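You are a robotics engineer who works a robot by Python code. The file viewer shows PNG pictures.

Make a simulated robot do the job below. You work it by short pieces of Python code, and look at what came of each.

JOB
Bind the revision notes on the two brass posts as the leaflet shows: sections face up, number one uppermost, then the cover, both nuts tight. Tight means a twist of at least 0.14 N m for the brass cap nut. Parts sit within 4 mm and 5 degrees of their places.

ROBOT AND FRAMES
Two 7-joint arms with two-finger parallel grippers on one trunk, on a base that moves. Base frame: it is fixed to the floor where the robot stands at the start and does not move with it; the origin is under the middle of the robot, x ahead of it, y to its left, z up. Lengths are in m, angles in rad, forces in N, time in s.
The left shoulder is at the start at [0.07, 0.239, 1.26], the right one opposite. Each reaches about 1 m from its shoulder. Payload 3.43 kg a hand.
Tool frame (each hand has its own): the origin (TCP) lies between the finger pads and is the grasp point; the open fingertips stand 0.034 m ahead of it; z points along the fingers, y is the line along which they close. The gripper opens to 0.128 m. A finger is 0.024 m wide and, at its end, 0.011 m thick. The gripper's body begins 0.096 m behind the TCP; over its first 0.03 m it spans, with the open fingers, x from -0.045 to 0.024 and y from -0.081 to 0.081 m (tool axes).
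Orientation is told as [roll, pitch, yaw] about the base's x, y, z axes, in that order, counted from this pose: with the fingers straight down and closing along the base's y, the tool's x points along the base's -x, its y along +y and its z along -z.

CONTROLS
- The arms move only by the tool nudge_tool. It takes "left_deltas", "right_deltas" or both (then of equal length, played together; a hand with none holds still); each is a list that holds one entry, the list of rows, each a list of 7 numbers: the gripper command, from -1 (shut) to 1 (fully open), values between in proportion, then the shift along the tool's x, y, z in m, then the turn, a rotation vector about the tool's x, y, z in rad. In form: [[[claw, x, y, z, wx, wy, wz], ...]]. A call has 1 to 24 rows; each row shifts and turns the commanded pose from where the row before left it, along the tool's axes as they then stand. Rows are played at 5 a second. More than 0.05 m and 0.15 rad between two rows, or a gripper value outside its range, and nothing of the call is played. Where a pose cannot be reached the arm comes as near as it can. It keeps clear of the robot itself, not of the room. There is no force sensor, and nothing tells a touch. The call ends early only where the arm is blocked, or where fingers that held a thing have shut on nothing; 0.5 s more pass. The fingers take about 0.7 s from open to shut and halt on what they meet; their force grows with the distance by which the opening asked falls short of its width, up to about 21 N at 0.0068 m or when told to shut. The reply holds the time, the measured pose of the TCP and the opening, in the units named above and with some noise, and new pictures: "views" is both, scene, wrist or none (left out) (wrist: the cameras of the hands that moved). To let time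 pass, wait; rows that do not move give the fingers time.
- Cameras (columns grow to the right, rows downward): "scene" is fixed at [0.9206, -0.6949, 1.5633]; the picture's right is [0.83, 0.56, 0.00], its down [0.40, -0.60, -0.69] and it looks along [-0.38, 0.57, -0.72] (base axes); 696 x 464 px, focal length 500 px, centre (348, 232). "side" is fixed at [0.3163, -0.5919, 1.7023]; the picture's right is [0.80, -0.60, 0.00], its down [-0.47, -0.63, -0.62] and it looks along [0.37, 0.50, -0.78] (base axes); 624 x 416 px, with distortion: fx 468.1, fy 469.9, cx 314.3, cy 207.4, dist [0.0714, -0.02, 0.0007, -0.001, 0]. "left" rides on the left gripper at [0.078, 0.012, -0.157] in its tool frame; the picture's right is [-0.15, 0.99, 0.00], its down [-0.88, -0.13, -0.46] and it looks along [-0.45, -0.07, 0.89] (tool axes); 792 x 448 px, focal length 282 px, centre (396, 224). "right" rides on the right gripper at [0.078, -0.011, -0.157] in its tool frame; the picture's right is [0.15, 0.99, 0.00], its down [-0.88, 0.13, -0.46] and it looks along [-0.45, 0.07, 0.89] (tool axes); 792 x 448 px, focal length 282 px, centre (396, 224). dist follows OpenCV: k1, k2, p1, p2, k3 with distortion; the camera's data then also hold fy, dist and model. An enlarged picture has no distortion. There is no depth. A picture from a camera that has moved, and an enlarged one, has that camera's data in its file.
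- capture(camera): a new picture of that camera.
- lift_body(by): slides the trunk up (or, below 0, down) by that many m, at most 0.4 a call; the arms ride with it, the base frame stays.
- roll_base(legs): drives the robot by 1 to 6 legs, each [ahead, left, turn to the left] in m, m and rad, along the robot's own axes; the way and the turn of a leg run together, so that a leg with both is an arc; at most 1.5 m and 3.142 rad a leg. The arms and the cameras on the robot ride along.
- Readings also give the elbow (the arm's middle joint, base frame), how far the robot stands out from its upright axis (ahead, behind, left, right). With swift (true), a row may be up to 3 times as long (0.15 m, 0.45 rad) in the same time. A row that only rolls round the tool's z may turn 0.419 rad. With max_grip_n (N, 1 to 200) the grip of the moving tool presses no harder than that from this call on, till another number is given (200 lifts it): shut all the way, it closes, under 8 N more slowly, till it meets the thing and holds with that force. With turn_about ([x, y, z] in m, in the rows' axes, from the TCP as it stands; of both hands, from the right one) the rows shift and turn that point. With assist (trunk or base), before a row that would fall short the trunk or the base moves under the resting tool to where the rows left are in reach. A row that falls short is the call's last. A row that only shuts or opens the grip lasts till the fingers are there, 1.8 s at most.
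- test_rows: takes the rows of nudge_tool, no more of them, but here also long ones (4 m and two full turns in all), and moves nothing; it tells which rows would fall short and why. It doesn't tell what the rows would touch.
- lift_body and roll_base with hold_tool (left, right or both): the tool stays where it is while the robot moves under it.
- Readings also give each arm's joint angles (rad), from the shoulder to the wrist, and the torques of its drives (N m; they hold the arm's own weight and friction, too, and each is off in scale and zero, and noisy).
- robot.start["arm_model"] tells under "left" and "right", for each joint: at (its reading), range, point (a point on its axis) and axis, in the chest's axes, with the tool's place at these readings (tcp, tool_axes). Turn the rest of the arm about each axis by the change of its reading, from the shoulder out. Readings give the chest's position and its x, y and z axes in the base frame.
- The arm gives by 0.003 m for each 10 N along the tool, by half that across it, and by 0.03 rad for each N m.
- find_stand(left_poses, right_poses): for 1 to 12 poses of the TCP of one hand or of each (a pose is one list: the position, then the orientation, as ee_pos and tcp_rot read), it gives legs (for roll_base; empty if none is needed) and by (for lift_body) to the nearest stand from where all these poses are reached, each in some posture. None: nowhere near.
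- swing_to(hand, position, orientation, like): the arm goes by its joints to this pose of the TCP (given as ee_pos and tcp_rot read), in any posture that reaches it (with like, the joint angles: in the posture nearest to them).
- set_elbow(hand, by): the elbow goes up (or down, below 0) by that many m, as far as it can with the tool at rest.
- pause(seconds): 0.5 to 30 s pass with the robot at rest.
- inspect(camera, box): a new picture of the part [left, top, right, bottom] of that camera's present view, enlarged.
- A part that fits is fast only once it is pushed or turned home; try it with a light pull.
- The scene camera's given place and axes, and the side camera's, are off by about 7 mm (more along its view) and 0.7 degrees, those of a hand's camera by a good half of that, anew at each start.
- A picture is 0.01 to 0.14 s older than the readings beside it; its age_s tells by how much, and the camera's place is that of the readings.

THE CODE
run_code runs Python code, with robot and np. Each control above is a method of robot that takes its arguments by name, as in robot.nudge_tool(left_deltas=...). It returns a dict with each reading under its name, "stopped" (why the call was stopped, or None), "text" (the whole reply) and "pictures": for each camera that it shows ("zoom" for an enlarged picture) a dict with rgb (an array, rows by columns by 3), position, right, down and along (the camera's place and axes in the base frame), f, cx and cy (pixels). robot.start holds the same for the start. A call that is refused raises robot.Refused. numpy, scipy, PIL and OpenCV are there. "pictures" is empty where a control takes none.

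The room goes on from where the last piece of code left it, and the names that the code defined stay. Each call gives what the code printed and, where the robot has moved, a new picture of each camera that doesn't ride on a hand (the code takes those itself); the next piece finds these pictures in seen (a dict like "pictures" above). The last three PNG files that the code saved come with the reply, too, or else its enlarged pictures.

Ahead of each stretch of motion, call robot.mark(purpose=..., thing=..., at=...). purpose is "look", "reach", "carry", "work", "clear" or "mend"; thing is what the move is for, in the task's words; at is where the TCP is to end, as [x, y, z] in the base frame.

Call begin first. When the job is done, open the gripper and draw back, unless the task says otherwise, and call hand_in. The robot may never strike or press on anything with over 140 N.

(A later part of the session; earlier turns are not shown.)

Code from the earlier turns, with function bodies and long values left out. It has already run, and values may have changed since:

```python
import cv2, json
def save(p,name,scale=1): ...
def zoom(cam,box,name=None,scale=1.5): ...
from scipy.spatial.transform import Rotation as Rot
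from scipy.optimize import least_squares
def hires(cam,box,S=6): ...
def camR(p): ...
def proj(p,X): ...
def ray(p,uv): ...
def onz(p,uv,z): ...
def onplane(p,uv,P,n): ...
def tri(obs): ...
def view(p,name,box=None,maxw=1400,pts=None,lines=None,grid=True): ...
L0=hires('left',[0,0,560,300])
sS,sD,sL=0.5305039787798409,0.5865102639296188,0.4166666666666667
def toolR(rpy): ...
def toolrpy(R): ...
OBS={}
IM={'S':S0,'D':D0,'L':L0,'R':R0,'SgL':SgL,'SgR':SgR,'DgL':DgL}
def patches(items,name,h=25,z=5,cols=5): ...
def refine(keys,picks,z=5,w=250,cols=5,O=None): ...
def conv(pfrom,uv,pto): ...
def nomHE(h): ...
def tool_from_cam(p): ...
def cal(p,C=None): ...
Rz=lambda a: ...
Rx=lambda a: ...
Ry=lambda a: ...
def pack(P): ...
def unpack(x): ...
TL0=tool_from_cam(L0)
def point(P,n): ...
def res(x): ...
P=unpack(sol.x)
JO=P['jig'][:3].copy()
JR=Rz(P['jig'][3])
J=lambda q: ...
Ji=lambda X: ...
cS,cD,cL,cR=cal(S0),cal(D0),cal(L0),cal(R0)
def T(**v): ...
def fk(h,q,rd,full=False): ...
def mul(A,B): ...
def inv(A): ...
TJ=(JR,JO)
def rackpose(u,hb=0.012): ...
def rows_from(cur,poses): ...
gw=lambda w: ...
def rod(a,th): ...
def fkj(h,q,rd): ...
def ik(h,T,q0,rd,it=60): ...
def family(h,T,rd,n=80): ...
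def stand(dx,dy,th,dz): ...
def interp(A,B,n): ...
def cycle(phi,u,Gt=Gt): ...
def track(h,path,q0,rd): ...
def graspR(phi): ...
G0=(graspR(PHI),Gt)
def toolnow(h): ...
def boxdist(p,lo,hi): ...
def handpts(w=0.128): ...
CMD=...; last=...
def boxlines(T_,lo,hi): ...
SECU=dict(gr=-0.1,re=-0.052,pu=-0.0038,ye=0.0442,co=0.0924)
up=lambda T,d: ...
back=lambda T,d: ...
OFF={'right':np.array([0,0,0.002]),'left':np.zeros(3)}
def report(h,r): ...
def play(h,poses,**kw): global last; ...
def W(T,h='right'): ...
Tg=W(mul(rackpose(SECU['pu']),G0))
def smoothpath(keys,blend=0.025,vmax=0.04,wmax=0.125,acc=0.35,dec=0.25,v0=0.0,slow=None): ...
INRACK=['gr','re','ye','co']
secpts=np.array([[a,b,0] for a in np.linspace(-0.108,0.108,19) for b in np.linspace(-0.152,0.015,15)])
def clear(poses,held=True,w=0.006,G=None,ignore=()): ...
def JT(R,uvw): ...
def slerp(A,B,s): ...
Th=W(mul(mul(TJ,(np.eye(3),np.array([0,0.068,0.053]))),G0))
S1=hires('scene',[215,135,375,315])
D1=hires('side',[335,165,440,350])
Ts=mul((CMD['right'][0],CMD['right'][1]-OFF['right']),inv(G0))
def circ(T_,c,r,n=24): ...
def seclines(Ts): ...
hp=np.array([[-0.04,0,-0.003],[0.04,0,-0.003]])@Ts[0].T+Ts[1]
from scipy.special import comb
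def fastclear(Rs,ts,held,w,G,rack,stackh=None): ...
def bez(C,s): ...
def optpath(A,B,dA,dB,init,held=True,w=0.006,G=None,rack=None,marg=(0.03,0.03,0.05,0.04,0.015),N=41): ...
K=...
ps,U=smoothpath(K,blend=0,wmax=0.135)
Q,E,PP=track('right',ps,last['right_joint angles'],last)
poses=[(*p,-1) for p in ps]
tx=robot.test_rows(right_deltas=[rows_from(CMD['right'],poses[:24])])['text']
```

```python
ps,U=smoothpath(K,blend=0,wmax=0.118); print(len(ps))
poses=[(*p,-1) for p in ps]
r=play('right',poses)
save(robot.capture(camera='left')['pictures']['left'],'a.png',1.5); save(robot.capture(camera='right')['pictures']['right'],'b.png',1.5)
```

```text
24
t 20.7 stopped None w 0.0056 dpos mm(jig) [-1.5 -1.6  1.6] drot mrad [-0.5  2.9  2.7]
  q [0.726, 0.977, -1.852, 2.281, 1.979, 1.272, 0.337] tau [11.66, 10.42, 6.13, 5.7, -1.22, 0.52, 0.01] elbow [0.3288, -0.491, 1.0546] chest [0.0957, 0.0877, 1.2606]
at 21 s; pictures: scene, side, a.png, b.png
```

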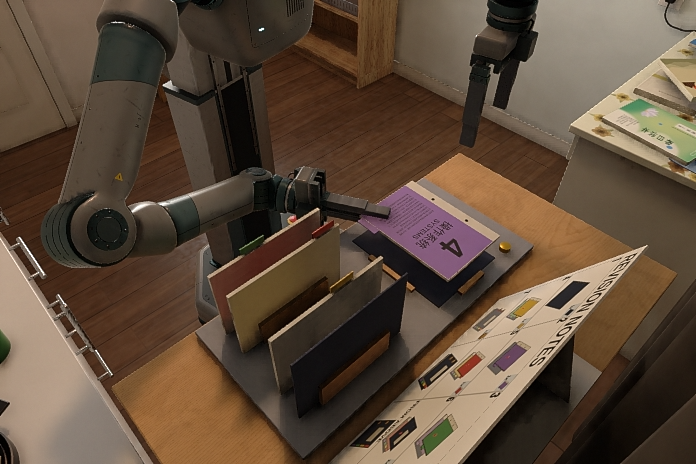

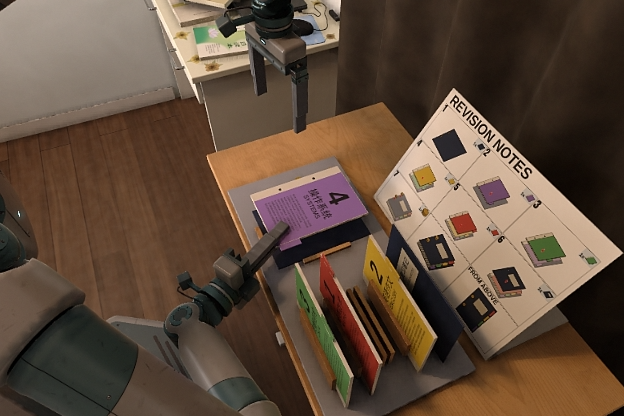

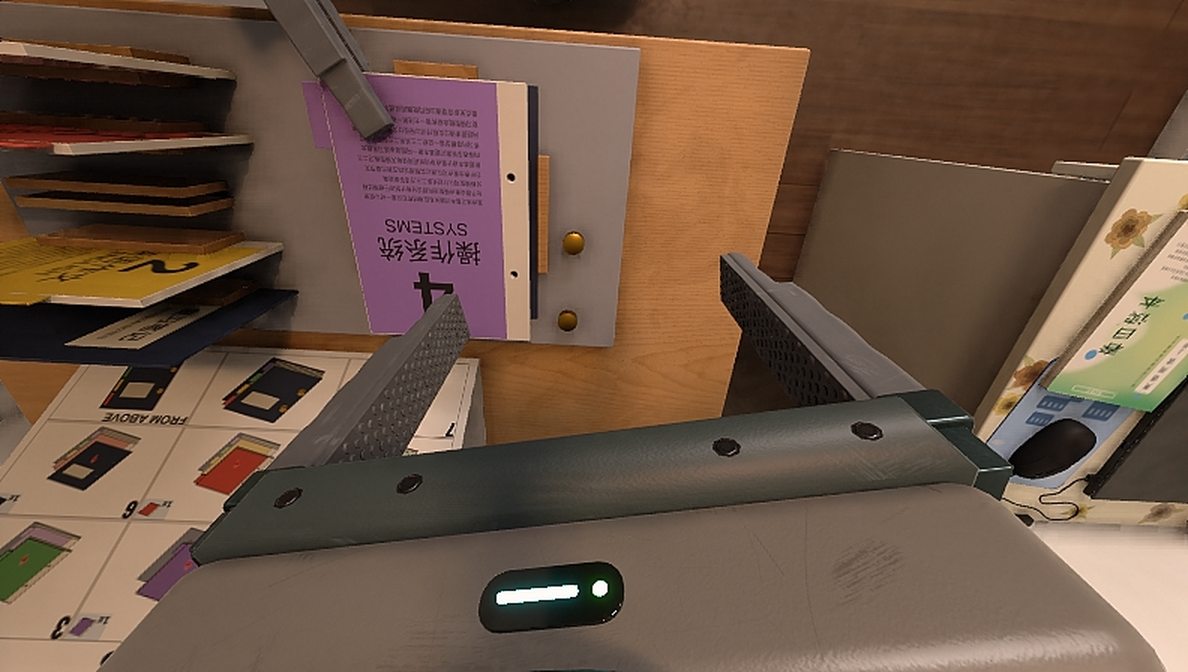

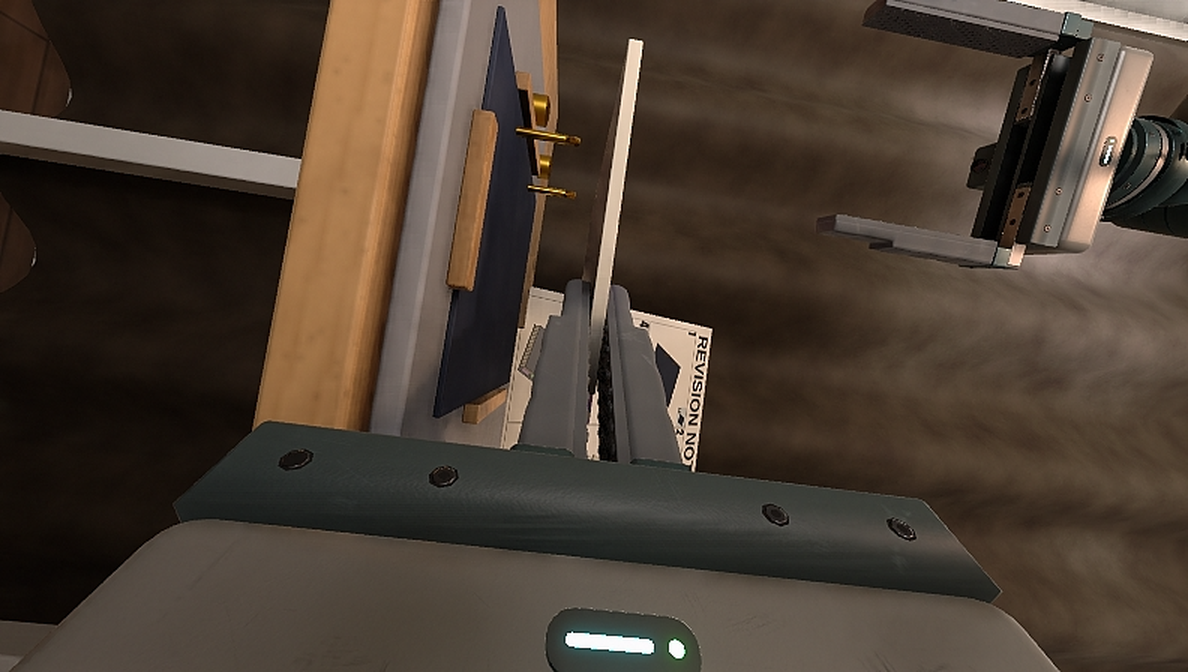

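```python
from scipy.ndimage import map_coordinates, gaussian_filter
def gray(p):
    if 'g' not in p: p['g']=cv2.cvtColor(p['rgb'],cv2.COLOR_RGB2GRAY).astype(np.float32)
    return p['g']
# static marks in the first left picture
MARK=[(np.array(uv)/sL,w) for uv,w in [((1065,84),-0.004),((1019,578),-0.004),((953,408),0.008),((943,538),0.008),((913,262),0.005),((911,456),0.005),((654,102),0.005),((793,113),0.005),((894,146),0.),((894,531),0.),((1348,86),-0.016),((798,598),-0.01),((314,98),-0.003),((349,208),-0.003),((308,331),0.057),((338,424),0.057)]]
def setpose(p,d):
    q=dict(p); R=camR(p); q['position']=np.array(p['position'])+R@d[:3]; q['right'],q['down'],q['along']=(R@Rot.from_rotvec(d[3:]).as_matrix()).T; return q
def register(p,verbose=False):
    c=cal(p); g0=gray(L0); g1=gray(p); X=[];UV=[]; hw=34; sr=22
    for uv,w in MARK:
        u0=np.round(uv).astype(int); Xw=onz(cL,u0,JO[2]+w); u1=np.round(proj(c,Xw)).astype(int)
        h=hw+20 if w==0.008 else hw
        if u1.min()<h+sr or u1[0]>g1.shape[1]-h-sr or u1[1]>g1.shape[0]-h-sr: continue
        m=cv2.matchTemplate(g1[u1[1]-h-sr:u1[1]+h+sr,u1[0]-h-sr:u1[0]+h+sr],g0[u0[1]-h:u0[1]+h,u0[0]-h:u0[0]+h],cv2.TM_CCOEFF_NORMED)
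        j,i=np.unravel_index(m.argmax(),m.shape)
        if m.max()<0.9 or min(i,j)==0 or max(i,j)==2*sr: continue
        sub=lambda a,b,c_:0.5*(a-c_)/(a-2*b+c_)
        X.append(Xw); UV.append(u1+[i-sr+sub(*m[j,i-1:i+2]),j-sr+sub(*m[j-1:j+2,i])])
    X=np.array(X);UV=np.array(UV)
    s=least_squares(lambda d:np.r_[(proj(setpose(c,d),X)-UV).ravel()/0.4,d[:3]/0.002,d[3:]/0.004],np.zeros(6),loss='soft_l1',x_scale=1e-3)
    print('register n',len(X),'d',s.x*1000,'rms',np.sqrt(np.mean((proj(setpose(c,s.x),X)-UV)**2)).round(2))
    return setpose(c,s.x)
def samp(p,uv,sig=0.7):
    key='s%g'%sig
    if key not in p: p[key]=gaussian_filter(p['rgb'].astype(np.float32),(sig,sig,0))
    return np.stack([map_coordinates(p[key][...,k],[uv[...,1]-0.5,uv[...,0]-0.5],order=1,mode='nearest') for k in range(3)],-1)
def findhole(c,Ts,a,n,rng_=0.005,rad=0.0035):
    ang=np.linspace(0,2*np.pi,40,endpoint=False); ring=np.c_[np.cos(ang),np.sin(ang),0*ang]; cen=np.array([a,0,n])
    for R_,stp in((rng_,0.0003),(0.0004,0.00005)):
        gx=np.arange(-R_,R_+1e-9,stp); Cs=np.array([[x,y,0] for x in gx for y in gx])+cen
        f=lambda r:np.log(8+samp(c,proj(c,(Cs[:,None]+r*ring[None])@Ts[0].T+Ts[1])))
        sc_=np.sqrt(np.linalg.norm(f(rad+0.0003)-f(rad-0.0003),axis=-1)).mean(1); cen=Cs[sc_.argmax()]
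    return proj(c,Ts[0]@cen+Ts[1])
def shoot():
    return {'S':cal(hires('scene',[345,165,520,310])),'D':cal(hires('side',[235,155,385,275])),'L':register(hires('left',[100,10,560,260]))}
V=shoot()
Ts=mul((CMD['right'][0],CMD['right'][1]-OFF['right']),inv(G0))
POST=np.array([point(P,'p1t'),point(P,'p2t')])
for n in('p1t','p2t'): X,e=tri([(cal(IM[c]),OBS[c,n]) for c in 'SDL']); print(n,Ji(X)*1000,np.array(e))
items=[]
for a in(-0.04,0.04):
    o=[(c,findhole(c,Ts,a,0.003)) for c in V.values()]; X,e=tri(o); print('hole',Ji(X)*1000,np.array(e)); items+=[(c,uv,k) for (c,uv),k in zip(o,V)]
patches(items,'a.png',h=25,z=6,cols=3)
```

```text
register n 12 d [0.653 1.633 0.578 0.017 0.896 2.508] rms 1.15
p1t [-40.071  68.109  36.314] [0.09 0.07 0.08]
p2t [39.956 68.194 36.118] [0.03 0.03 0.05]
hole [-41.204  68.607  57.734] [0.21 0.14 0.09]
hole [38.913 68.896 57.637] [0.14 0.12 0.06]
at 21 s; pictures: a.png
```

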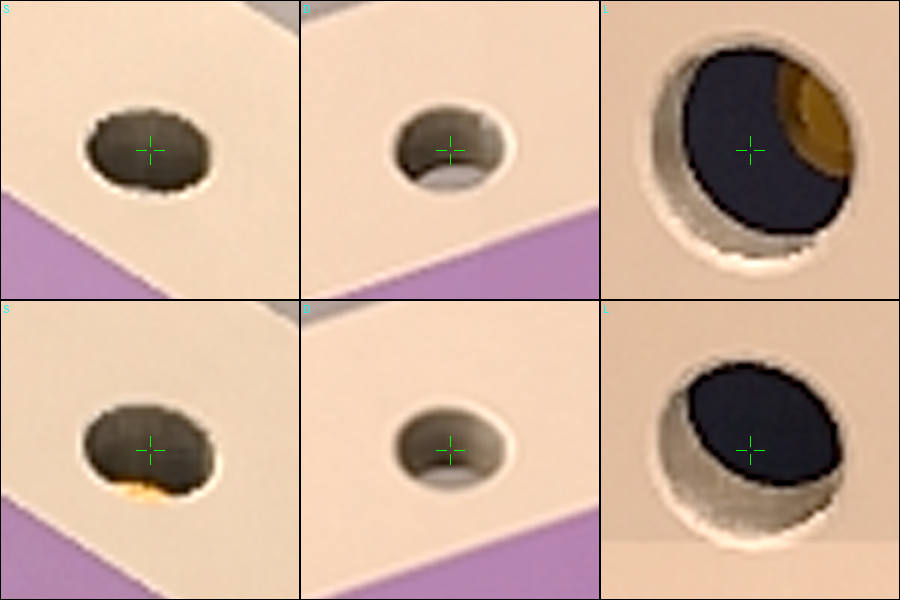

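```python
PJ=np.array([[-0.04007,0.06811,0.0362],[0.03996,0.06819,0.0362]])
def measure(G=None,th=0.003,Ts=None,name='a.png',use='SDL',rng_=0.005):
    global V
    V=shoot()
    if Ts is None: Ts=mul((CMD['right'][0],CMD['right'][1]-OFF['right']),inv(G0 if G is None else G))
    items=[];H=[]
    for a in(-0.04,0.04):
        o={k:(c,findhole(c,Ts,a,th,rng_)) for k,c in V.items()}; X,e=tri([o[k] for k in use]); H.append(X); print('hole',Ji(X)*1000,np.array(e)); items+=[(c,uv,k) for k,(c,uv) in o.items()]
    patches(items,name,h=25,z=6,cols=3)
    H=np.array(H); a=H[1]-H[0]; a/=np.linalg.norm(a); n=Ts[0][:,2]-a*(a@Ts[0][:,2]); n/=np.linalg.norm(n)
    return (np.array([a,np.cross(n,a),n]).T,H.mean(0)-th*n)
def target(w,roll=0,pitch=0):
    return mul(TJ,(Rz(0.001)@Ry(pitch)@Rx(-roll),np.array([PJ[:,0].mean(),PJ[:,1].mean(),w])))
H=J(np.array([[-41.204,68.607,57.734],[38.913,68.896,57.637]])/1000); a=H[1]-H[0]; a/=np.linalg.norm(a); n=np.array([0,0,1.])-a*a[2]; n/=np.linalg.norm(n)
Tsm=(np.array([a,np.cross(n,a),n]).T,H.mean(0)-0.003*n)
Gm=mul(inv(Tsm),CMD['right'])
r=play('right',[(*mul(target(w),Gm),-1) for w in (0.050,0.0445,0.042)])
Tsm=measure()
```

```text
t 21.6 stopped None w 0.0056 dpos mm(jig) [-0.9  0.8  1.6] drot mrad [-0.5  4.1  5.3]
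  q [0.71, 0.965, -1.852, 2.244, 1.96, 1.271, 0.361] tau [11.75, 10.08, 5.65, 5.43, -1.38, 0.59, 0.09] elbow [0.3307, -0.4849, 1.0491] chest [0.0957, 0.0877, 1.2606]
register n 9 d [-0.289  1.051  0.417 -1.176  2.704  3.132] rms 0.8
hole [-40.762  68.899  44.408] [0.22 0.13 0.15]
hole [39.306 69.195 44.247] [0.17 0.08 0.12]
at 22 s; pictures: scene, side, a.png
```

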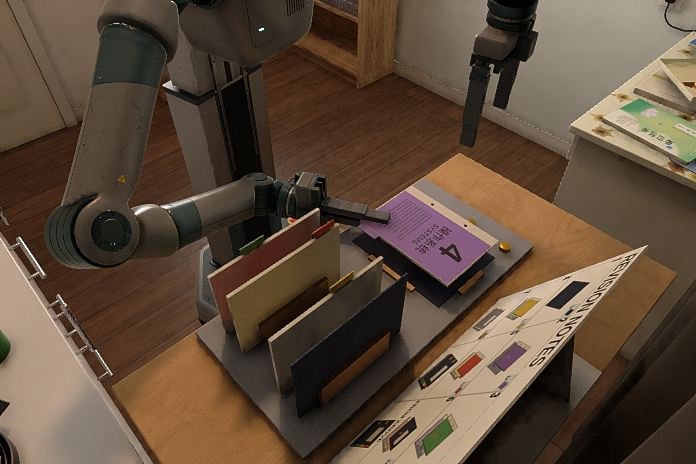

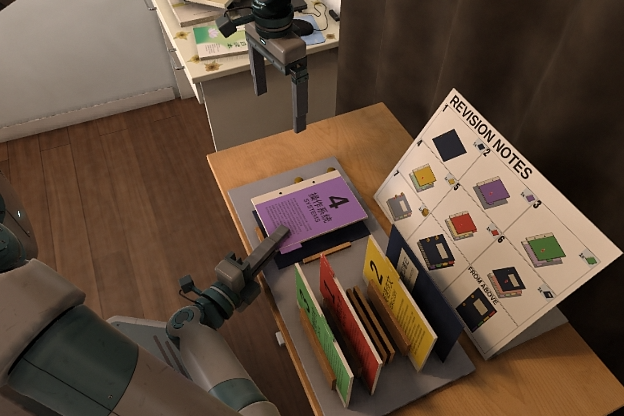

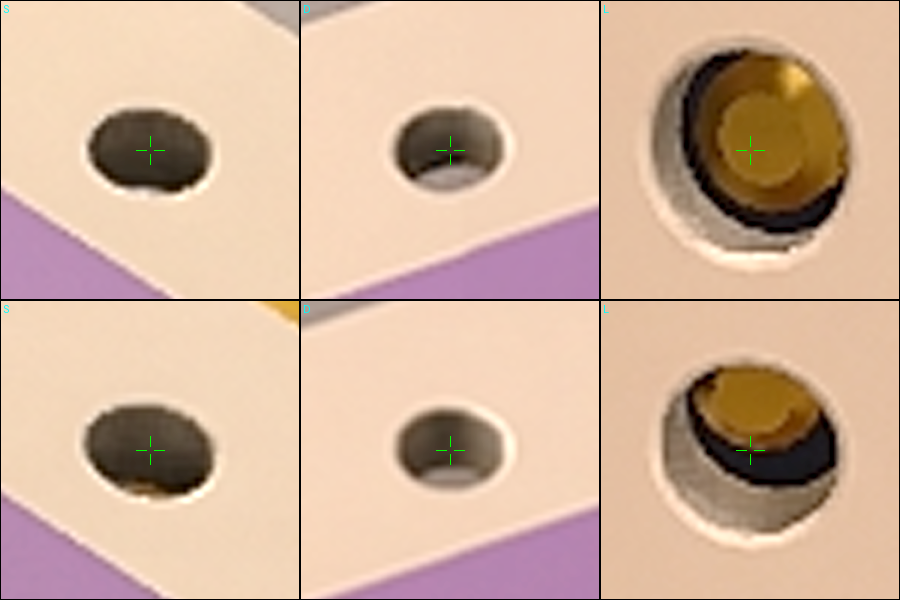

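```python
Gm=mul(inv(Tsm),CMD['right'])
r=play('right',[(*mul(target(w),Gm),-1) for w in (0.0405,0.0385,0.036,0.034)])
Tsm=measure()
```

```text
t 22.7 stopped None w 0.0056 dpos mm(jig) [-0.3  1.2  1.4] drot mrad [ 5.1  2.4 -1. ]
  q [0.716, 0.949, -1.871, 2.224, 1.953, 1.292, 0.38] tau [12.89, 10.49, 5.17, 5.77, -1.37, 0.73, -0.1] elbow [0.3339, -0.4812, 1.0479] chest [0.0956, 0.0865, 1.2591]
register n 7 d [ 0.089  1.324  0.57  -0.827  2.012  2.866] rms 0.16
hole [-38.919  68.885  37.578] [0.16 0.05 0.13]
hole [41.153 68.488 37.519] [0.11 0.04 0.1 ]
at 23 s; pictures: scene, side, a.png
```

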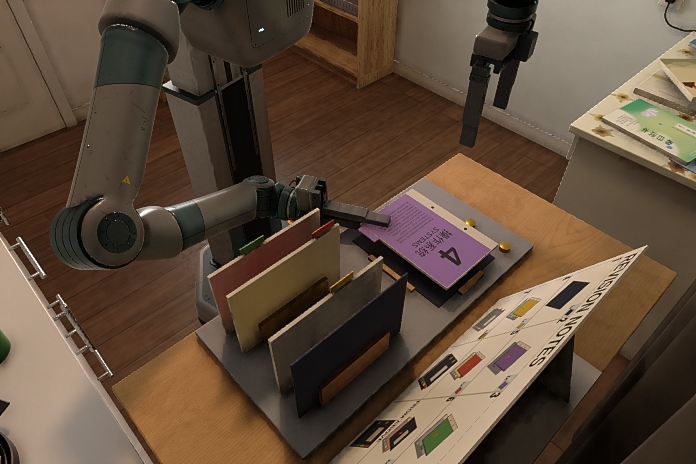

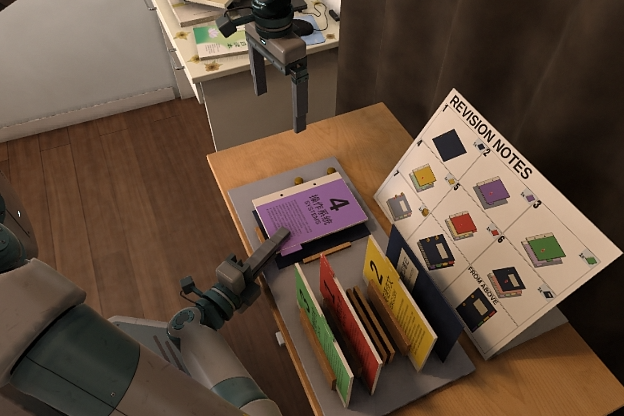

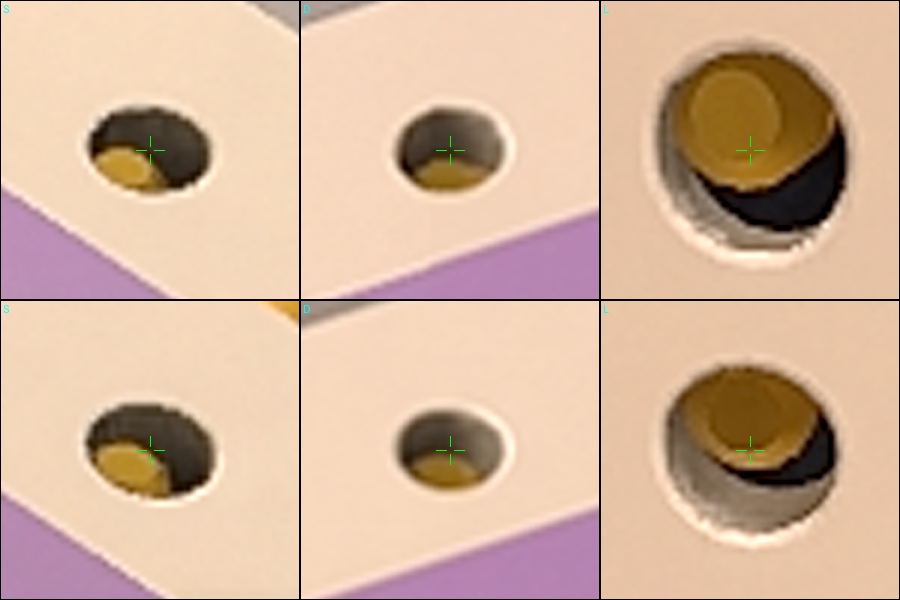

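```python
def blendG(Ga,Gb,s): return (slerp(Ga[0],Gb[0],s),Ga[1]+(Gb[1]-Ga[1])*s)
Gm=blendG(Gm,mul(inv(Sm:=Tsm),CMD['right']),0.7)
def tilted(wt,tl): return target(wt-0.14*tl,roll=tl*0.5,pitch=tl*0.866)
r=play('right',[(*mul(tilted(0.0345+(0.0245-0.0345)*s,0.072*s),Gm),-1) for s in (0.1,0.3,0.55,0.78,0.93,1)])
R1=hires('right',[280,0,460,320]); view(R1,'a.png')
S1=hires('scene',[345,165,520,310]); view(S1,'b.png',maxw=1050)
```

```text
t 24.4 stopped None w 0.0056 dpos mm(jig) [-1.9  1.9  1.1] drot mrad [ 1.3 -0.3 -0.5]
  q [0.726, 0.958, -1.873, 2.239, 2.028, 1.26, 0.351] tau [12.08, 10.77, 5.76, 6.07, -1.25, 0.53, -0.1] elbow [0.3343, -0.4827, 1.0506] chest [0.0955, 0.0864, 1.2591]
at 24 s; pictures: scene, side, a.png, b.png
```

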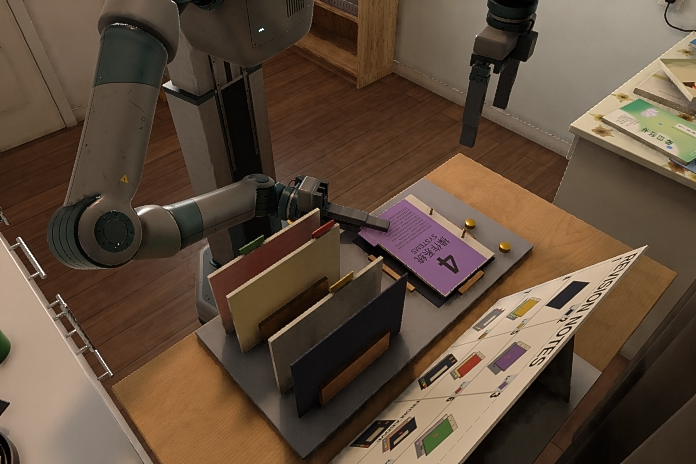

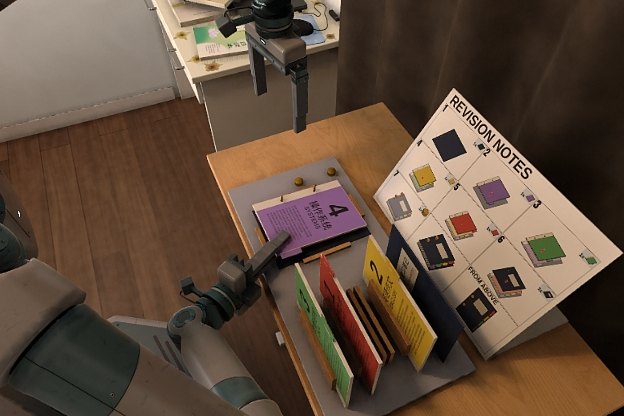

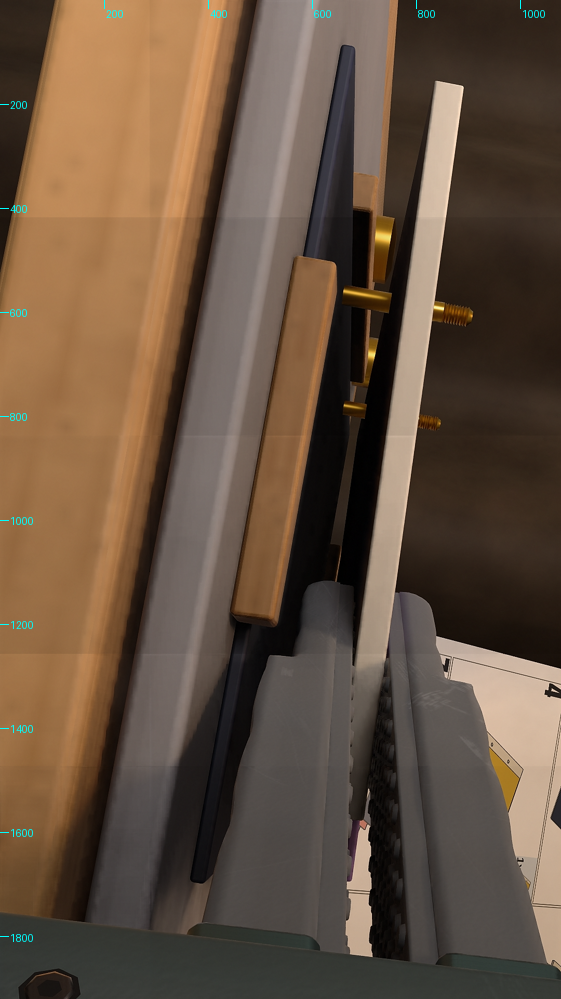

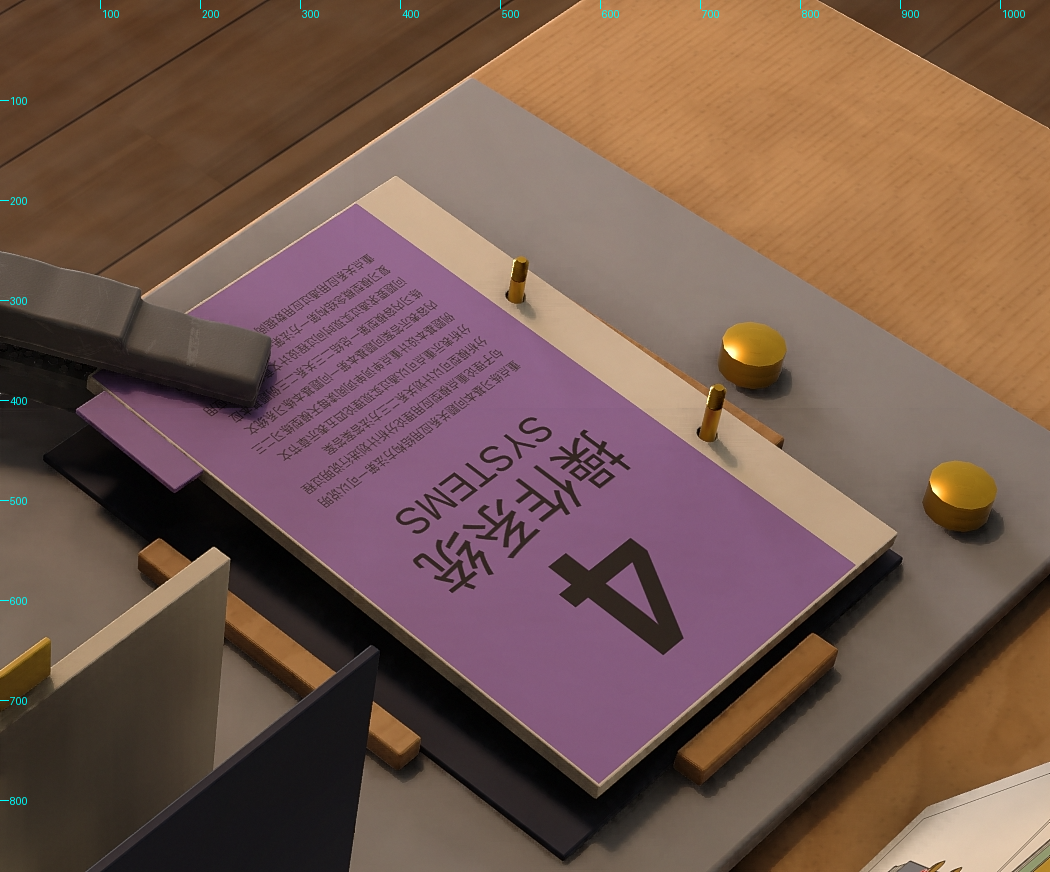

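```python
def release(thing,wopen=0.013,dist=0.075,rise=0.0):
    T0=CMD['right']; d=-T0[0][:,2].copy(); d[2]=0; d/=np.linalg.norm(d)
    robot.mark(purpose='clear',thing=thing,at=(T0[1]+dist*d).round(4).tolist())
    g=gw(wopen)
    return play('right',[(*T0,g)]+[(T0[0],T0[1]+s*dist*d+[0,0,rise*min(1,3*s)],g) for s in (0.04,0.14,0.28,0.44,0.6,0.8,1)])
r=release('section four (purple)')
Tq=measure(Ts=target(0.003))
view(V['S'],'b.png',maxw=1050)
```

```text
t 26.9 stopped None w 0.0128 dpos mm(jig) [-1.4  1.2  1.9] drot mrad [ 2.   2.4 -0.5]
  q [0.614, 1.04, -1.939, 2.318, 1.861, 1.332, 0.354] tau [7.96, 11.49, 3.78, 5.96, -1.04, 0.5, -0.01] elbow [0.2912, -0.5084, 1.0551] chest [0.0956, 0.0871, 1.2592]
register n 9 d [0.985 1.883 0.578 0.53  0.2   1.958] rms 0.17
hole [-41.206  68.108   6.466] [0.12 0.09 0.06]
hole [38.888 67.029  6.479] [0.12 0.01 0.11]
at 27 s; pictures: scene, side, a.png, b.png
```

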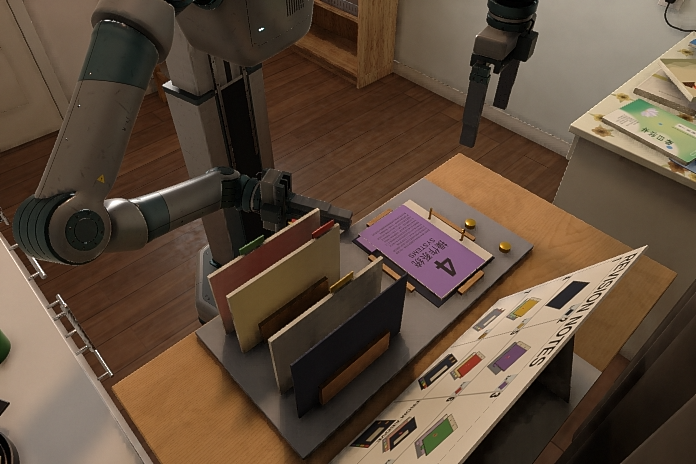

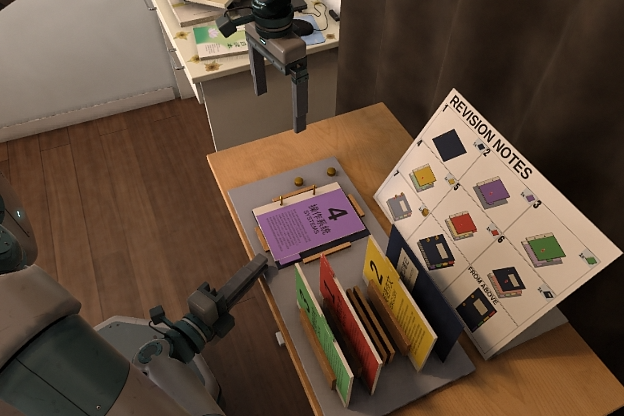

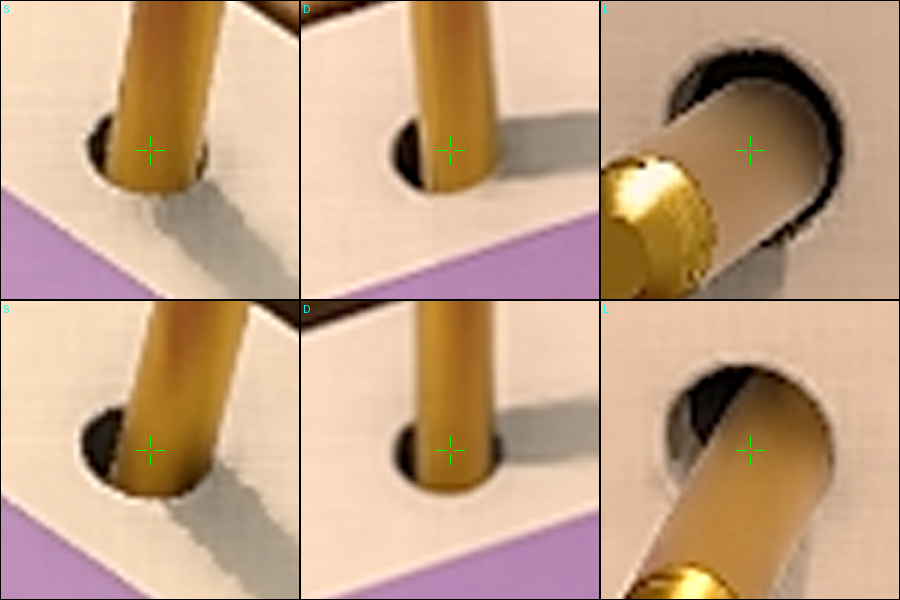

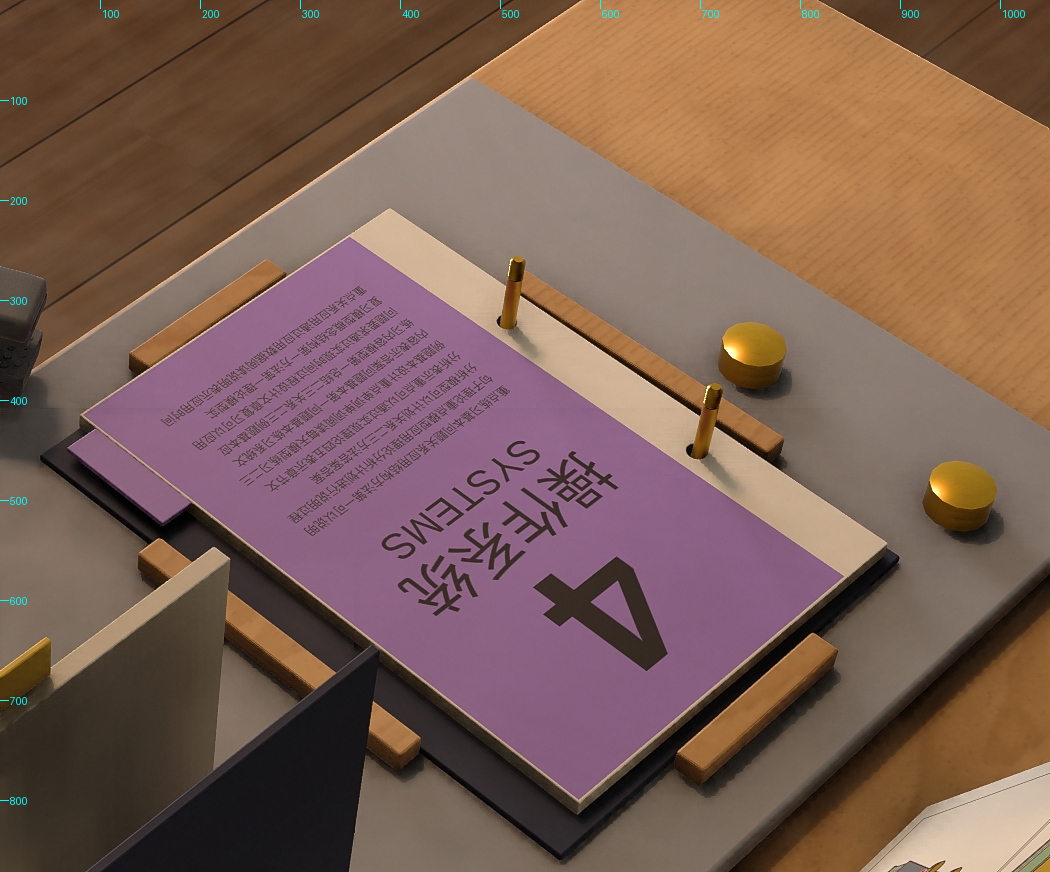

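```python
def tips(name='c.png'):
    items=[];out=[]
    for i in(0,1):
        Tt=(JR,J(PJ0[i])); o=[(c,findhole(c,Tt,0,0,0.0011,0.0013)) for c in V.values()]; X,e=tri(o); out.append(Ji(X)); items+=[(c,uv,k) for (c,uv),k in zip(o,V)]
        print('tip',Ji(X)*1000,np.array(e),'each',[(Ji(onz(c,uv,JO[2]+0.0362))[:2]*1000).round(2).tolist() for c,uv in o])
    patches(items,name,h=25,z=6,cols=3); return np.array(out)
PJ0=PJ.copy(); tips()
def plan_reach(k,G=None,hb=0.012,backd=0.065,init=None,wmax=0.14):
    G=G0 if G is None else G
    Tg=W(mul(rackpose(SECU[k],hb),G)); B=back(Tg,backd)
    init=[[-0.2,-0.2,0.12],[-0.19,-0.35,0.17],[SECU[k]-0.02,-0.46,0.18]] if init is None else init
    K=optpath(CMD['right'],B,np.array([-0.005,-0.01,0.015]),0.04*Tg[0][:,2],init,held=False,w=0.034,marg=(0.03,0.03,0.05,0.04,0.025))
    ps,U=smoothpath(K+[Tg],blend=0,vmax=0.047,wmax=wmax,acc=0.45,dec=0.2)
    Q,E,PP=track('right',ps,last['right_joint angles'],last)
    np.set_printoptions(precision=2); print(len(ps),E.max()); print(np.c_[Q,PP[:,3],PP[:,5]][::2]); np.set_printoptions(precision=3); print(clear(ps,held=False,w=0.034,ignore=(k,))[::2])
    return Tg,[(*p,gw(0.034)) for p in ps]
Tg,poses=plan_reach('gr')
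print(robot.test_rows(right_deltas=[rows_from(CMD['right'],poses[:24])])['text'])
```

```text
tip [-40.321  66.984  36.26 ] [0.13 0.4  0.39] each [[-40.32, 66.86], [-40.67, 67.21], [-39.92, 66.91]]
tip [39.79  68.196 35.247] [0.57 0.21 0.51] each [[39.76, 67.04], [39.61, 67.29], [39.81, 68.74]]
clear [0.024 0.03  0.237 0.286 0.008] wrist dist 0.3707482160550652 0.6187885128993512
21 8.07352826461959e-06
[[ 0.63  1.08 -1.95  2.32  1.84  1.3   0.37  0.29 -0.51  1.07  0.28 -0.21  0.91]
 [ 0.69  1.27 -2.    2.33  1.63  1.14  0.41  0.25 -0.55  1.13  0.27 -0.28  0.93]
 [ 0.78  1.48 -2.02  2.26  1.32  0.96  0.59  0.2  -0.57  1.2   0.28 -0.36  0.95]
 [ 0.84  1.65 -1.98  2.14  0.92  0.89  0.86  0.15 -0.58  1.25  0.28 -0.45  0.97]
 [ 0.86  1.76 -1.89  1.96  0.54  0.99  1.09  0.12 -0.58  1.28  0.29 -0.54  1.  ]
 [ 0.86  1.81 -1.78  1.77  0.27  1.16  1.19  0.1  -0.57  1.3   0.31 -0.62  1.03]
 [ 0.88  1.8  -1.66  1.61  0.05  1.29  1.21  0.11 -0.58  1.3   0.34 -0.67  1.07]
 [ 0.92  1.76 -1.52  1.49 -0.16  1.37  1.2   0.12 -0.58  1.29  0.39 -0.7   1.11]
 [ 0.97  1.68 -1.4   1.45 -0.37  1.39  1.2   0.15 -0.58  1.27  0.45 -0.69  1.14]
 [ 0.95  1.65 -1.42  1.57 -0.38  1.25  1.2   0.16 -0.58  1.26  0.46 -0.64  1.11]
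 [ 0.94  1.64 -1.43  1.6  -0.38  1.2   1.21  0.17 -0.58  1.26  0.46 -0.63  1.1 ]]
[[-0.163 -0.091  0.032  0.109  0.11   0.235  0.296]
 [-0.172 -0.134  0.062  0.088  0.074  0.242  0.301]
 [-0.177 -0.185  0.087  0.081  0.037  0.267  0.31 ]
 [-0.18  -0.243  0.103  0.082  0.032  0.305  0.317]
 [-0.183 -0.313  0.116  0.085  0.047  0.358  0.324]
 [-0.182 -0.38   0.13   0.085  0.056  0.412  0.331]
 [-0.167 -0.424  0.146  0.074  0.076  0.453  0.328]
 [-0.139 -0.443  0.157  0.057  0.098  0.474  0.308]
 [-0.102 -0.432  0.158  0.021  0.098  0.46   0.276]
 [-0.1   -0.387  0.132  0.013  0.051  0.42   0.262]
 [-0.1   -0.371  0.123  0.013  0.039  0.407  0.256]]
every row is in reach
at 27 s; pictures: scene, side, c.png
```

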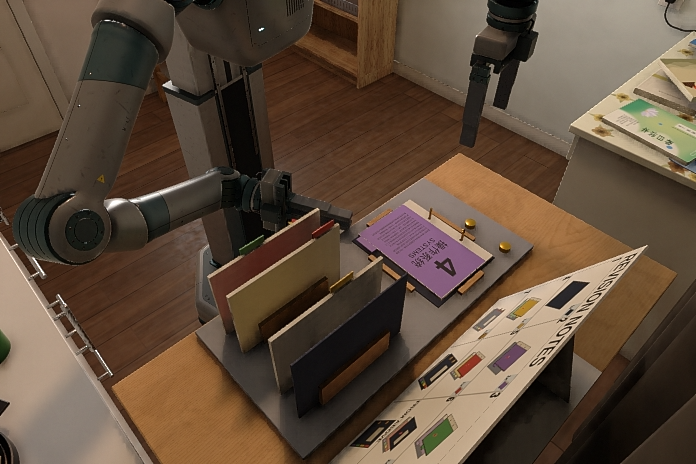

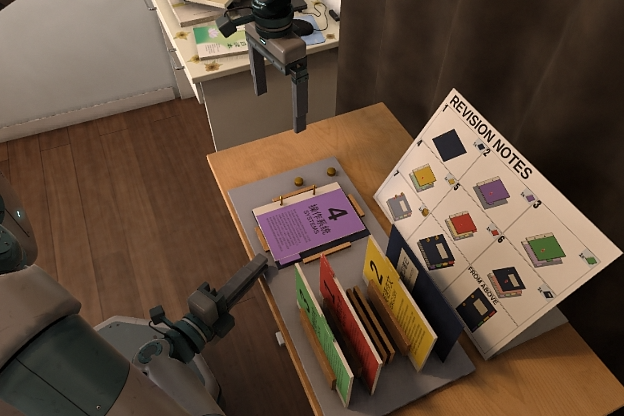

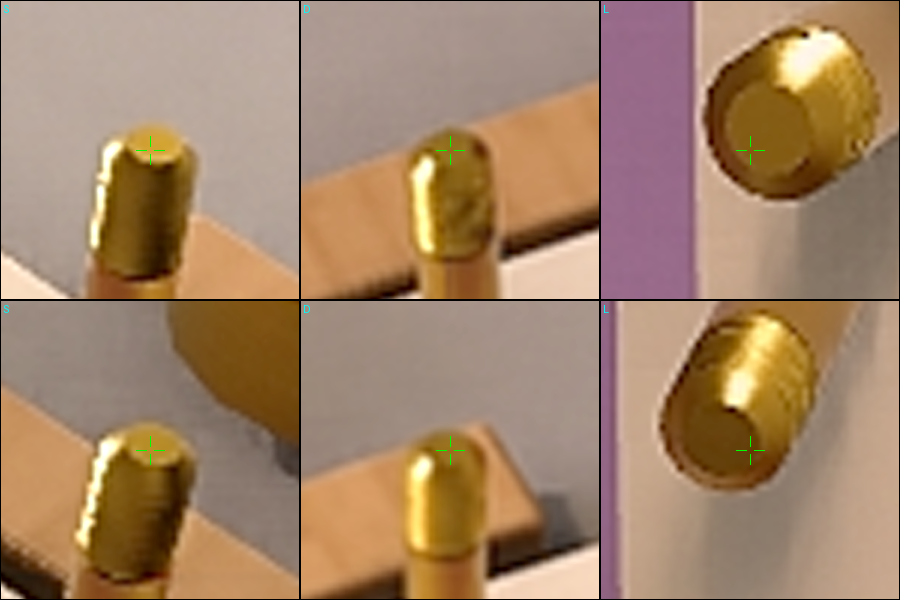

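```python
def cyldist(p,c,r,top): return np.hypot(np.maximum(np.linalg.norm(p[...,:2]-np.array(c),axis=-1)-r,0),np.maximum(p[...,2]-top,0))
_fc=fastclear
def fastclear(Rs,ts,held,w,G,rack):
    out=_fc(Rs,ts,held,w,G,rack)
    loc=np.vstack([handpts(w)[-8:],[[0,0,-0.17],[0,0,-0.236]]]); rad=np.r_[np.zeros(8),0.045,0.07]
    pts=np.einsum('nij,kj->nki',Rs,loc)+ts[:,None]
    d=np.minimum(np.minimum(cyldist(pts,(0.33,-0.81),0.09,1.10),cyldist(pts,(0.166,-0.675),0.045,1.13)),boxdist(Ji(pts),[-1,-1.2,-1],[-0.03,-0.53,-0.04]))
    return np.c_[out,(d-rad).min(1)]
optpath.__defaults__=(True,0.006,None,None,(0.03,0.03,0.05,0.04,0.015,0.06),41)
def plan_reach(k,G=None,hb=0.012,backd=0.065,init=None,wmax=0.14,lift=0.015):
    G=G0 if G is None else G
    Tg=W(mul(rackpose(SECU[k],hb),G)); B=up(back(Tg,backd),lift); d=Tg[1]-B[1]; d/=np.linalg.norm(d)
    init=[[-0.2,-0.2,0.14],[-0.17,-0.33,0.2],[SECU[k]-0.02,-0.44,0.22]] if init is None else init
    K=optpath(CMD['right'],B,np.array([-0.005,-0.01,0.015]),0.04*d,init,held=False,w=0.034,marg=(0.035,0.035,0.05,0.04,0.025,0.06))
    ps,U=smoothpath(K+[Tg],blend=0,vmax=0.047,wmax=wmax,acc=0.45,dec=0.2,slow=lambda u:np.interp(u,[len(K)-9,len(K)-2],[1,0.5]))
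    Q,E,PP=track('right',ps,last['right_joint angles'],last)
    np.set_printoptions(precision=2); print(len(ps),E.max()); print(np.c_[Q,PP[:,3],PP[:,5]][::2]); np.set_printoptions(precision=3)
    print(np.c_[clear(ps,held=False,w=0.034),fastclear(np.array([p[0] for p in ps]),np.array([p[1] for p in ps]),False,0.034,G,INRACK)[:,-2:]])
    return Tg,[(*p,gw(0.034)) for p in ps]
Tg,poses=plan_reach('gr')
print(robot.test_rows(right_deltas=[rows_from(CMD['right'],poses[:24])])['text'])
def tippatch(name='c.png'):
    global TI
    TI=[(c,proj(c,J(PJ[i])),k) for i in(0,1) for k,c in V.items()]; patches(TI,name,h=25,z=6,cols=3)
def tippick(picks):
    out=[]
    for i in(0,1):
        o=[(TI[j][0],TI[j][1]+(np.array(picks[j])-[150+300*(j%3),150+300*i])/6) for j in range(3*i,3*i+3) if picks[j] is not None]
        X,e=tri(o); print('tip',Ji(X)*1000,np.array(e)); out.append(Ji(X))
    return np.array(out)
TI=[(c,findhole(c,(JR,J(PJ0[i])),0,0,0.0011,0.0013),k) for i in(0,1) for k,c in V.items()]
PJ=tippick([(153,143),(452,143),(767,128),(153,441),(447,443),(722,441)])
```

```text
clear [0.022 0.054 0.231 0.295 0.011 0.038] wrist dist 0.36101449802712376 0.6134971655101231
22 6.7451573006371915e-06
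[[ 0.64  1.08 -1.95  2.32  1.85  1.29  0.36  0.29 -0.51  1.07  0.28 -0.21  0.91]
 [ 0.73  1.27 -2.    2.36  1.7   1.09  0.37  0.25 -0.55  1.13  0.28 -0.27  0.94]
 [ 0.82  1.49 -2.01  2.34  1.4   0.87  0.51  0.2  -0.58  1.21  0.28 -0.35  0.97]
 [ 0.89  1.69 -1.95  2.27  0.94  0.75  0.84  0.14 -0.58  1.26  0.29 -0.42  1.01]
 [ 0.89  1.84 -1.76  2.16  0.48  0.8   1.22  0.09 -0.57  1.31  0.31 -0.5   1.06]
 [ 0.85  1.9  -1.52  2.01  0.16  0.96  1.45  0.08 -0.57  1.33  0.34 -0.56  1.12]
 [ 0.83  1.88 -1.34  1.83 -0.06  1.14  1.52  0.09 -0.57  1.33  0.38 -0.62  1.17]
 [ 0.84  1.8  -1.24  1.64 -0.25  1.31  1.44  0.12 -0.57  1.31  0.42 -0.66  1.19]
 [ 0.85  1.71 -1.24  1.48 -0.36  1.4   1.25  0.15 -0.58  1.29  0.45 -0.68  1.16]
 [ 0.83  1.67 -1.28  1.54 -0.36  1.3   1.2   0.16 -0.58  1.27  0.45 -0.66  1.13]
 [ 0.81  1.65 -1.31  1.6  -0.37  1.21  1.19  0.17 -0.58  1.27  0.46 -0.63  1.11]]
[[-0.162 -0.089  0.033  0.083  0.111  0.233  0.295  0.001  0.261]
 [-0.164 -0.101  0.049  0.072  0.098  0.231  0.295  0.018  0.242]
 [-0.167 -0.12   0.069  0.059  0.082  0.232  0.298  0.037  0.217]
 [-0.171 -0.14   0.087  0.044  0.066  0.237  0.304  0.055  0.193]
 [-0.176 -0.162  0.103  0.035  0.056  0.246  0.31   0.071  0.172]
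 [-0.18  -0.187  0.118  0.035  0.054  0.26   0.318  0.085  0.157]
 [-0.184 -0.213  0.134  0.037  0.056  0.278  0.327  0.096  0.149]
 [-0.185 -0.24   0.151  0.039  0.067  0.291  0.335  0.107  0.137]
 [-0.182 -0.267  0.17   0.037  0.081  0.302  0.343  0.124  0.113]
 [-0.176 -0.293  0.19   0.034  0.095  0.315  0.35   0.147  0.098]
 [-0.167 -0.317  0.207  0.034  0.11   0.329  0.354  0.16   0.089]
 [-0.156 -0.34   0.221  0.036  0.123  0.344  0.354  0.166  0.07 ]
 [-0.144 -0.362  0.229  0.035  0.134  0.361  0.348  0.175  0.062]
 [-0.132 -0.384  0.23   0.036  0.14   0.381  0.337  0.184  0.059]
 [-0.12  -0.404  0.222  0.03   0.14   0.402  0.323  0.189  0.054]
 [-0.11  -0.42   0.206  0.027  0.131  0.426  0.306  0.18   0.046]
 [-0.102 -0.43   0.184  0.024  0.116  0.447  0.288  0.159  0.034]
 [-0.1   -0.42   0.164  0.013  0.095  0.447  0.277  0.14   0.033]
 [-0.1   -0.402  0.15   0.013  0.074  0.432  0.27   0.125  0.042]
 [-0.1   -0.386  0.136  0.013  0.054  0.418  0.263  0.111  0.054]
 [-0.1   -0.375  0.126  0.013  0.042  0.41   0.258  0.102  0.063]
 [-0.1   -0.371  0.123  0.013  0.039  0.407  0.256  0.099  0.067]]
every row is in reach
tip [-40.548  67.498  36.266] [0.11 0.19 0.14]
tip [39.527 67.68  36.334] [0.09 0.12 0.06]
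at 27 s; pictures: scene, side
```

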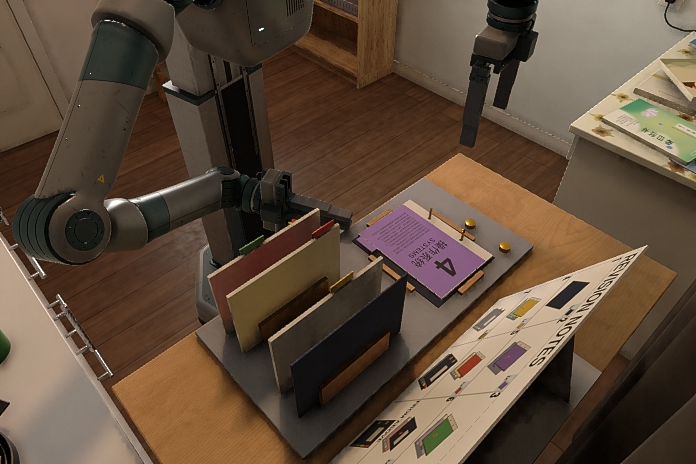

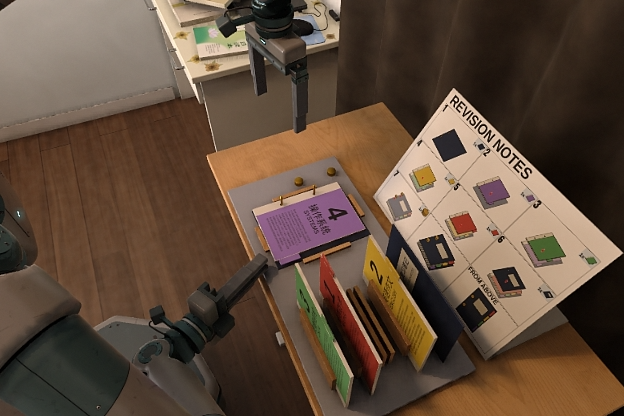

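```python
Tg,poses=plan_reach('gr',backd=0.02,lift=0.07,init=[[-0.2,-0.2,0.14],[-0.17,-0.3,0.23],[-0.11,-0.38,0.26]])
poses=[(p[0],p[1],gw(0.013) if i<2 else p[2]) for i,p in enumerate(poses)]
tx=robot.test_rows(right_deltas=[rows_from(CMD['right'],poses[:24])])['text']; print(tx)
```

```text
clear [0.029 0.06  0.232 0.297 0.009 0.07 ] wrist dist 0.3658622603092183 0.5790151035999052
22 5.568340726067629e-06
[[ 0.63  1.07 -1.95  2.32  1.84  1.3   0.36  0.29 -0.51  1.07  0.28 -0.21  0.91]
 [ 0.71  1.25 -2.    2.35  1.66  1.13  0.36  0.26 -0.55  1.13  0.28 -0.27  0.93]
 [ 0.81  1.46 -2.01  2.33  1.39  0.92  0.48  0.21 -0.57  1.2   0.28 -0.34  0.97]
 [ 0.9   1.66 -1.95  2.28  0.98  0.76  0.77  0.15 -0.58  1.26  0.3  -0.41  1.  ]
 [ 0.91  1.81 -1.78  2.19  0.52  0.78  1.13  0.1  -0.57  1.3   0.32 -0.48  1.05]
 [ 0.89  1.87 -1.58  2.05  0.21  0.93  1.34  0.09 -0.57  1.32  0.35 -0.54  1.1 ]
 [ 0.89  1.85 -1.41  1.88 -0.03  1.1   1.41  0.1  -0.57  1.32  0.39 -0.59  1.15]
 [ 0.9   1.79 -1.29  1.73 -0.23  1.24  1.41  0.12 -0.58  1.31  0.43 -0.63  1.18]
 [ 0.91  1.73 -1.23  1.62 -0.39  1.32  1.36  0.14 -0.58  1.29  0.46 -0.64  1.19]
 [ 0.88  1.69 -1.29  1.62 -0.39  1.25  1.27  0.15 -0.58  1.28  0.46 -0.63  1.15]
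 [ 0.85  1.65 -1.34  1.61 -0.37  1.2   1.21  0.16 -0.58  1.27  0.46 -0.63  1.11]]
[[-0.162 -0.089  0.033  0.083  0.111  0.233  0.295  0.002  0.261]
 [-0.166 -0.102  0.049  0.073  0.099  0.232  0.296  0.018  0.242]
 [-0.17  -0.119  0.069  0.06   0.084  0.233  0.3    0.038  0.216]
 [-0.173 -0.137  0.087  0.048  0.07   0.237  0.305  0.056  0.192]
 [-0.177 -0.156  0.104  0.038  0.06   0.244  0.311  0.072  0.173]
 [-0.18  -0.177  0.121  0.035  0.059  0.255  0.319  0.085  0.16 ]
 [-0.182 -0.199  0.139  0.035  0.064  0.269  0.327  0.095  0.154]
 [-0.182 -0.222  0.156  0.036  0.073  0.275  0.335  0.106  0.154]
 [-0.181 -0.247  0.174  0.035  0.084  0.284  0.344  0.124  0.131]
 [-0.176 -0.271  0.191  0.034  0.096  0.296  0.351  0.145  0.116]
 [-0.169 -0.293  0.205  0.037  0.112  0.309  0.356  0.145  0.108]
 [-0.159 -0.314  0.216  0.035  0.124  0.324  0.351  0.148  0.086]
 [-0.147 -0.334  0.223  0.034  0.132  0.34   0.342  0.157  0.074]
 [-0.134 -0.352  0.226  0.034  0.138  0.356  0.333  0.171  0.07 ]
 [-0.122 -0.367  0.225  0.035  0.14   0.373  0.323  0.183  0.073]
 [-0.111 -0.379  0.22   0.035  0.136  0.389  0.314  0.19   0.077]
 [-0.102 -0.388  0.209  0.025  0.127  0.403  0.301  0.185  0.079]
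 [-0.1   -0.385  0.187  0.013  0.104  0.41   0.288  0.163  0.072]
 [-0.1   -0.38   0.164  0.013  0.081  0.408  0.277  0.14   0.066]
 [-0.1   -0.375  0.143  0.013  0.059  0.407  0.266  0.118  0.065]
 [-0.1   -0.372  0.128  0.013  0.044  0.407  0.259  0.104  0.066]
 [-0.1   -0.371  0.123  0.013  0.039  0.407  0.256  0.099  0.067]]
every row is in reach
at 27 s; pictures: scene, side
```

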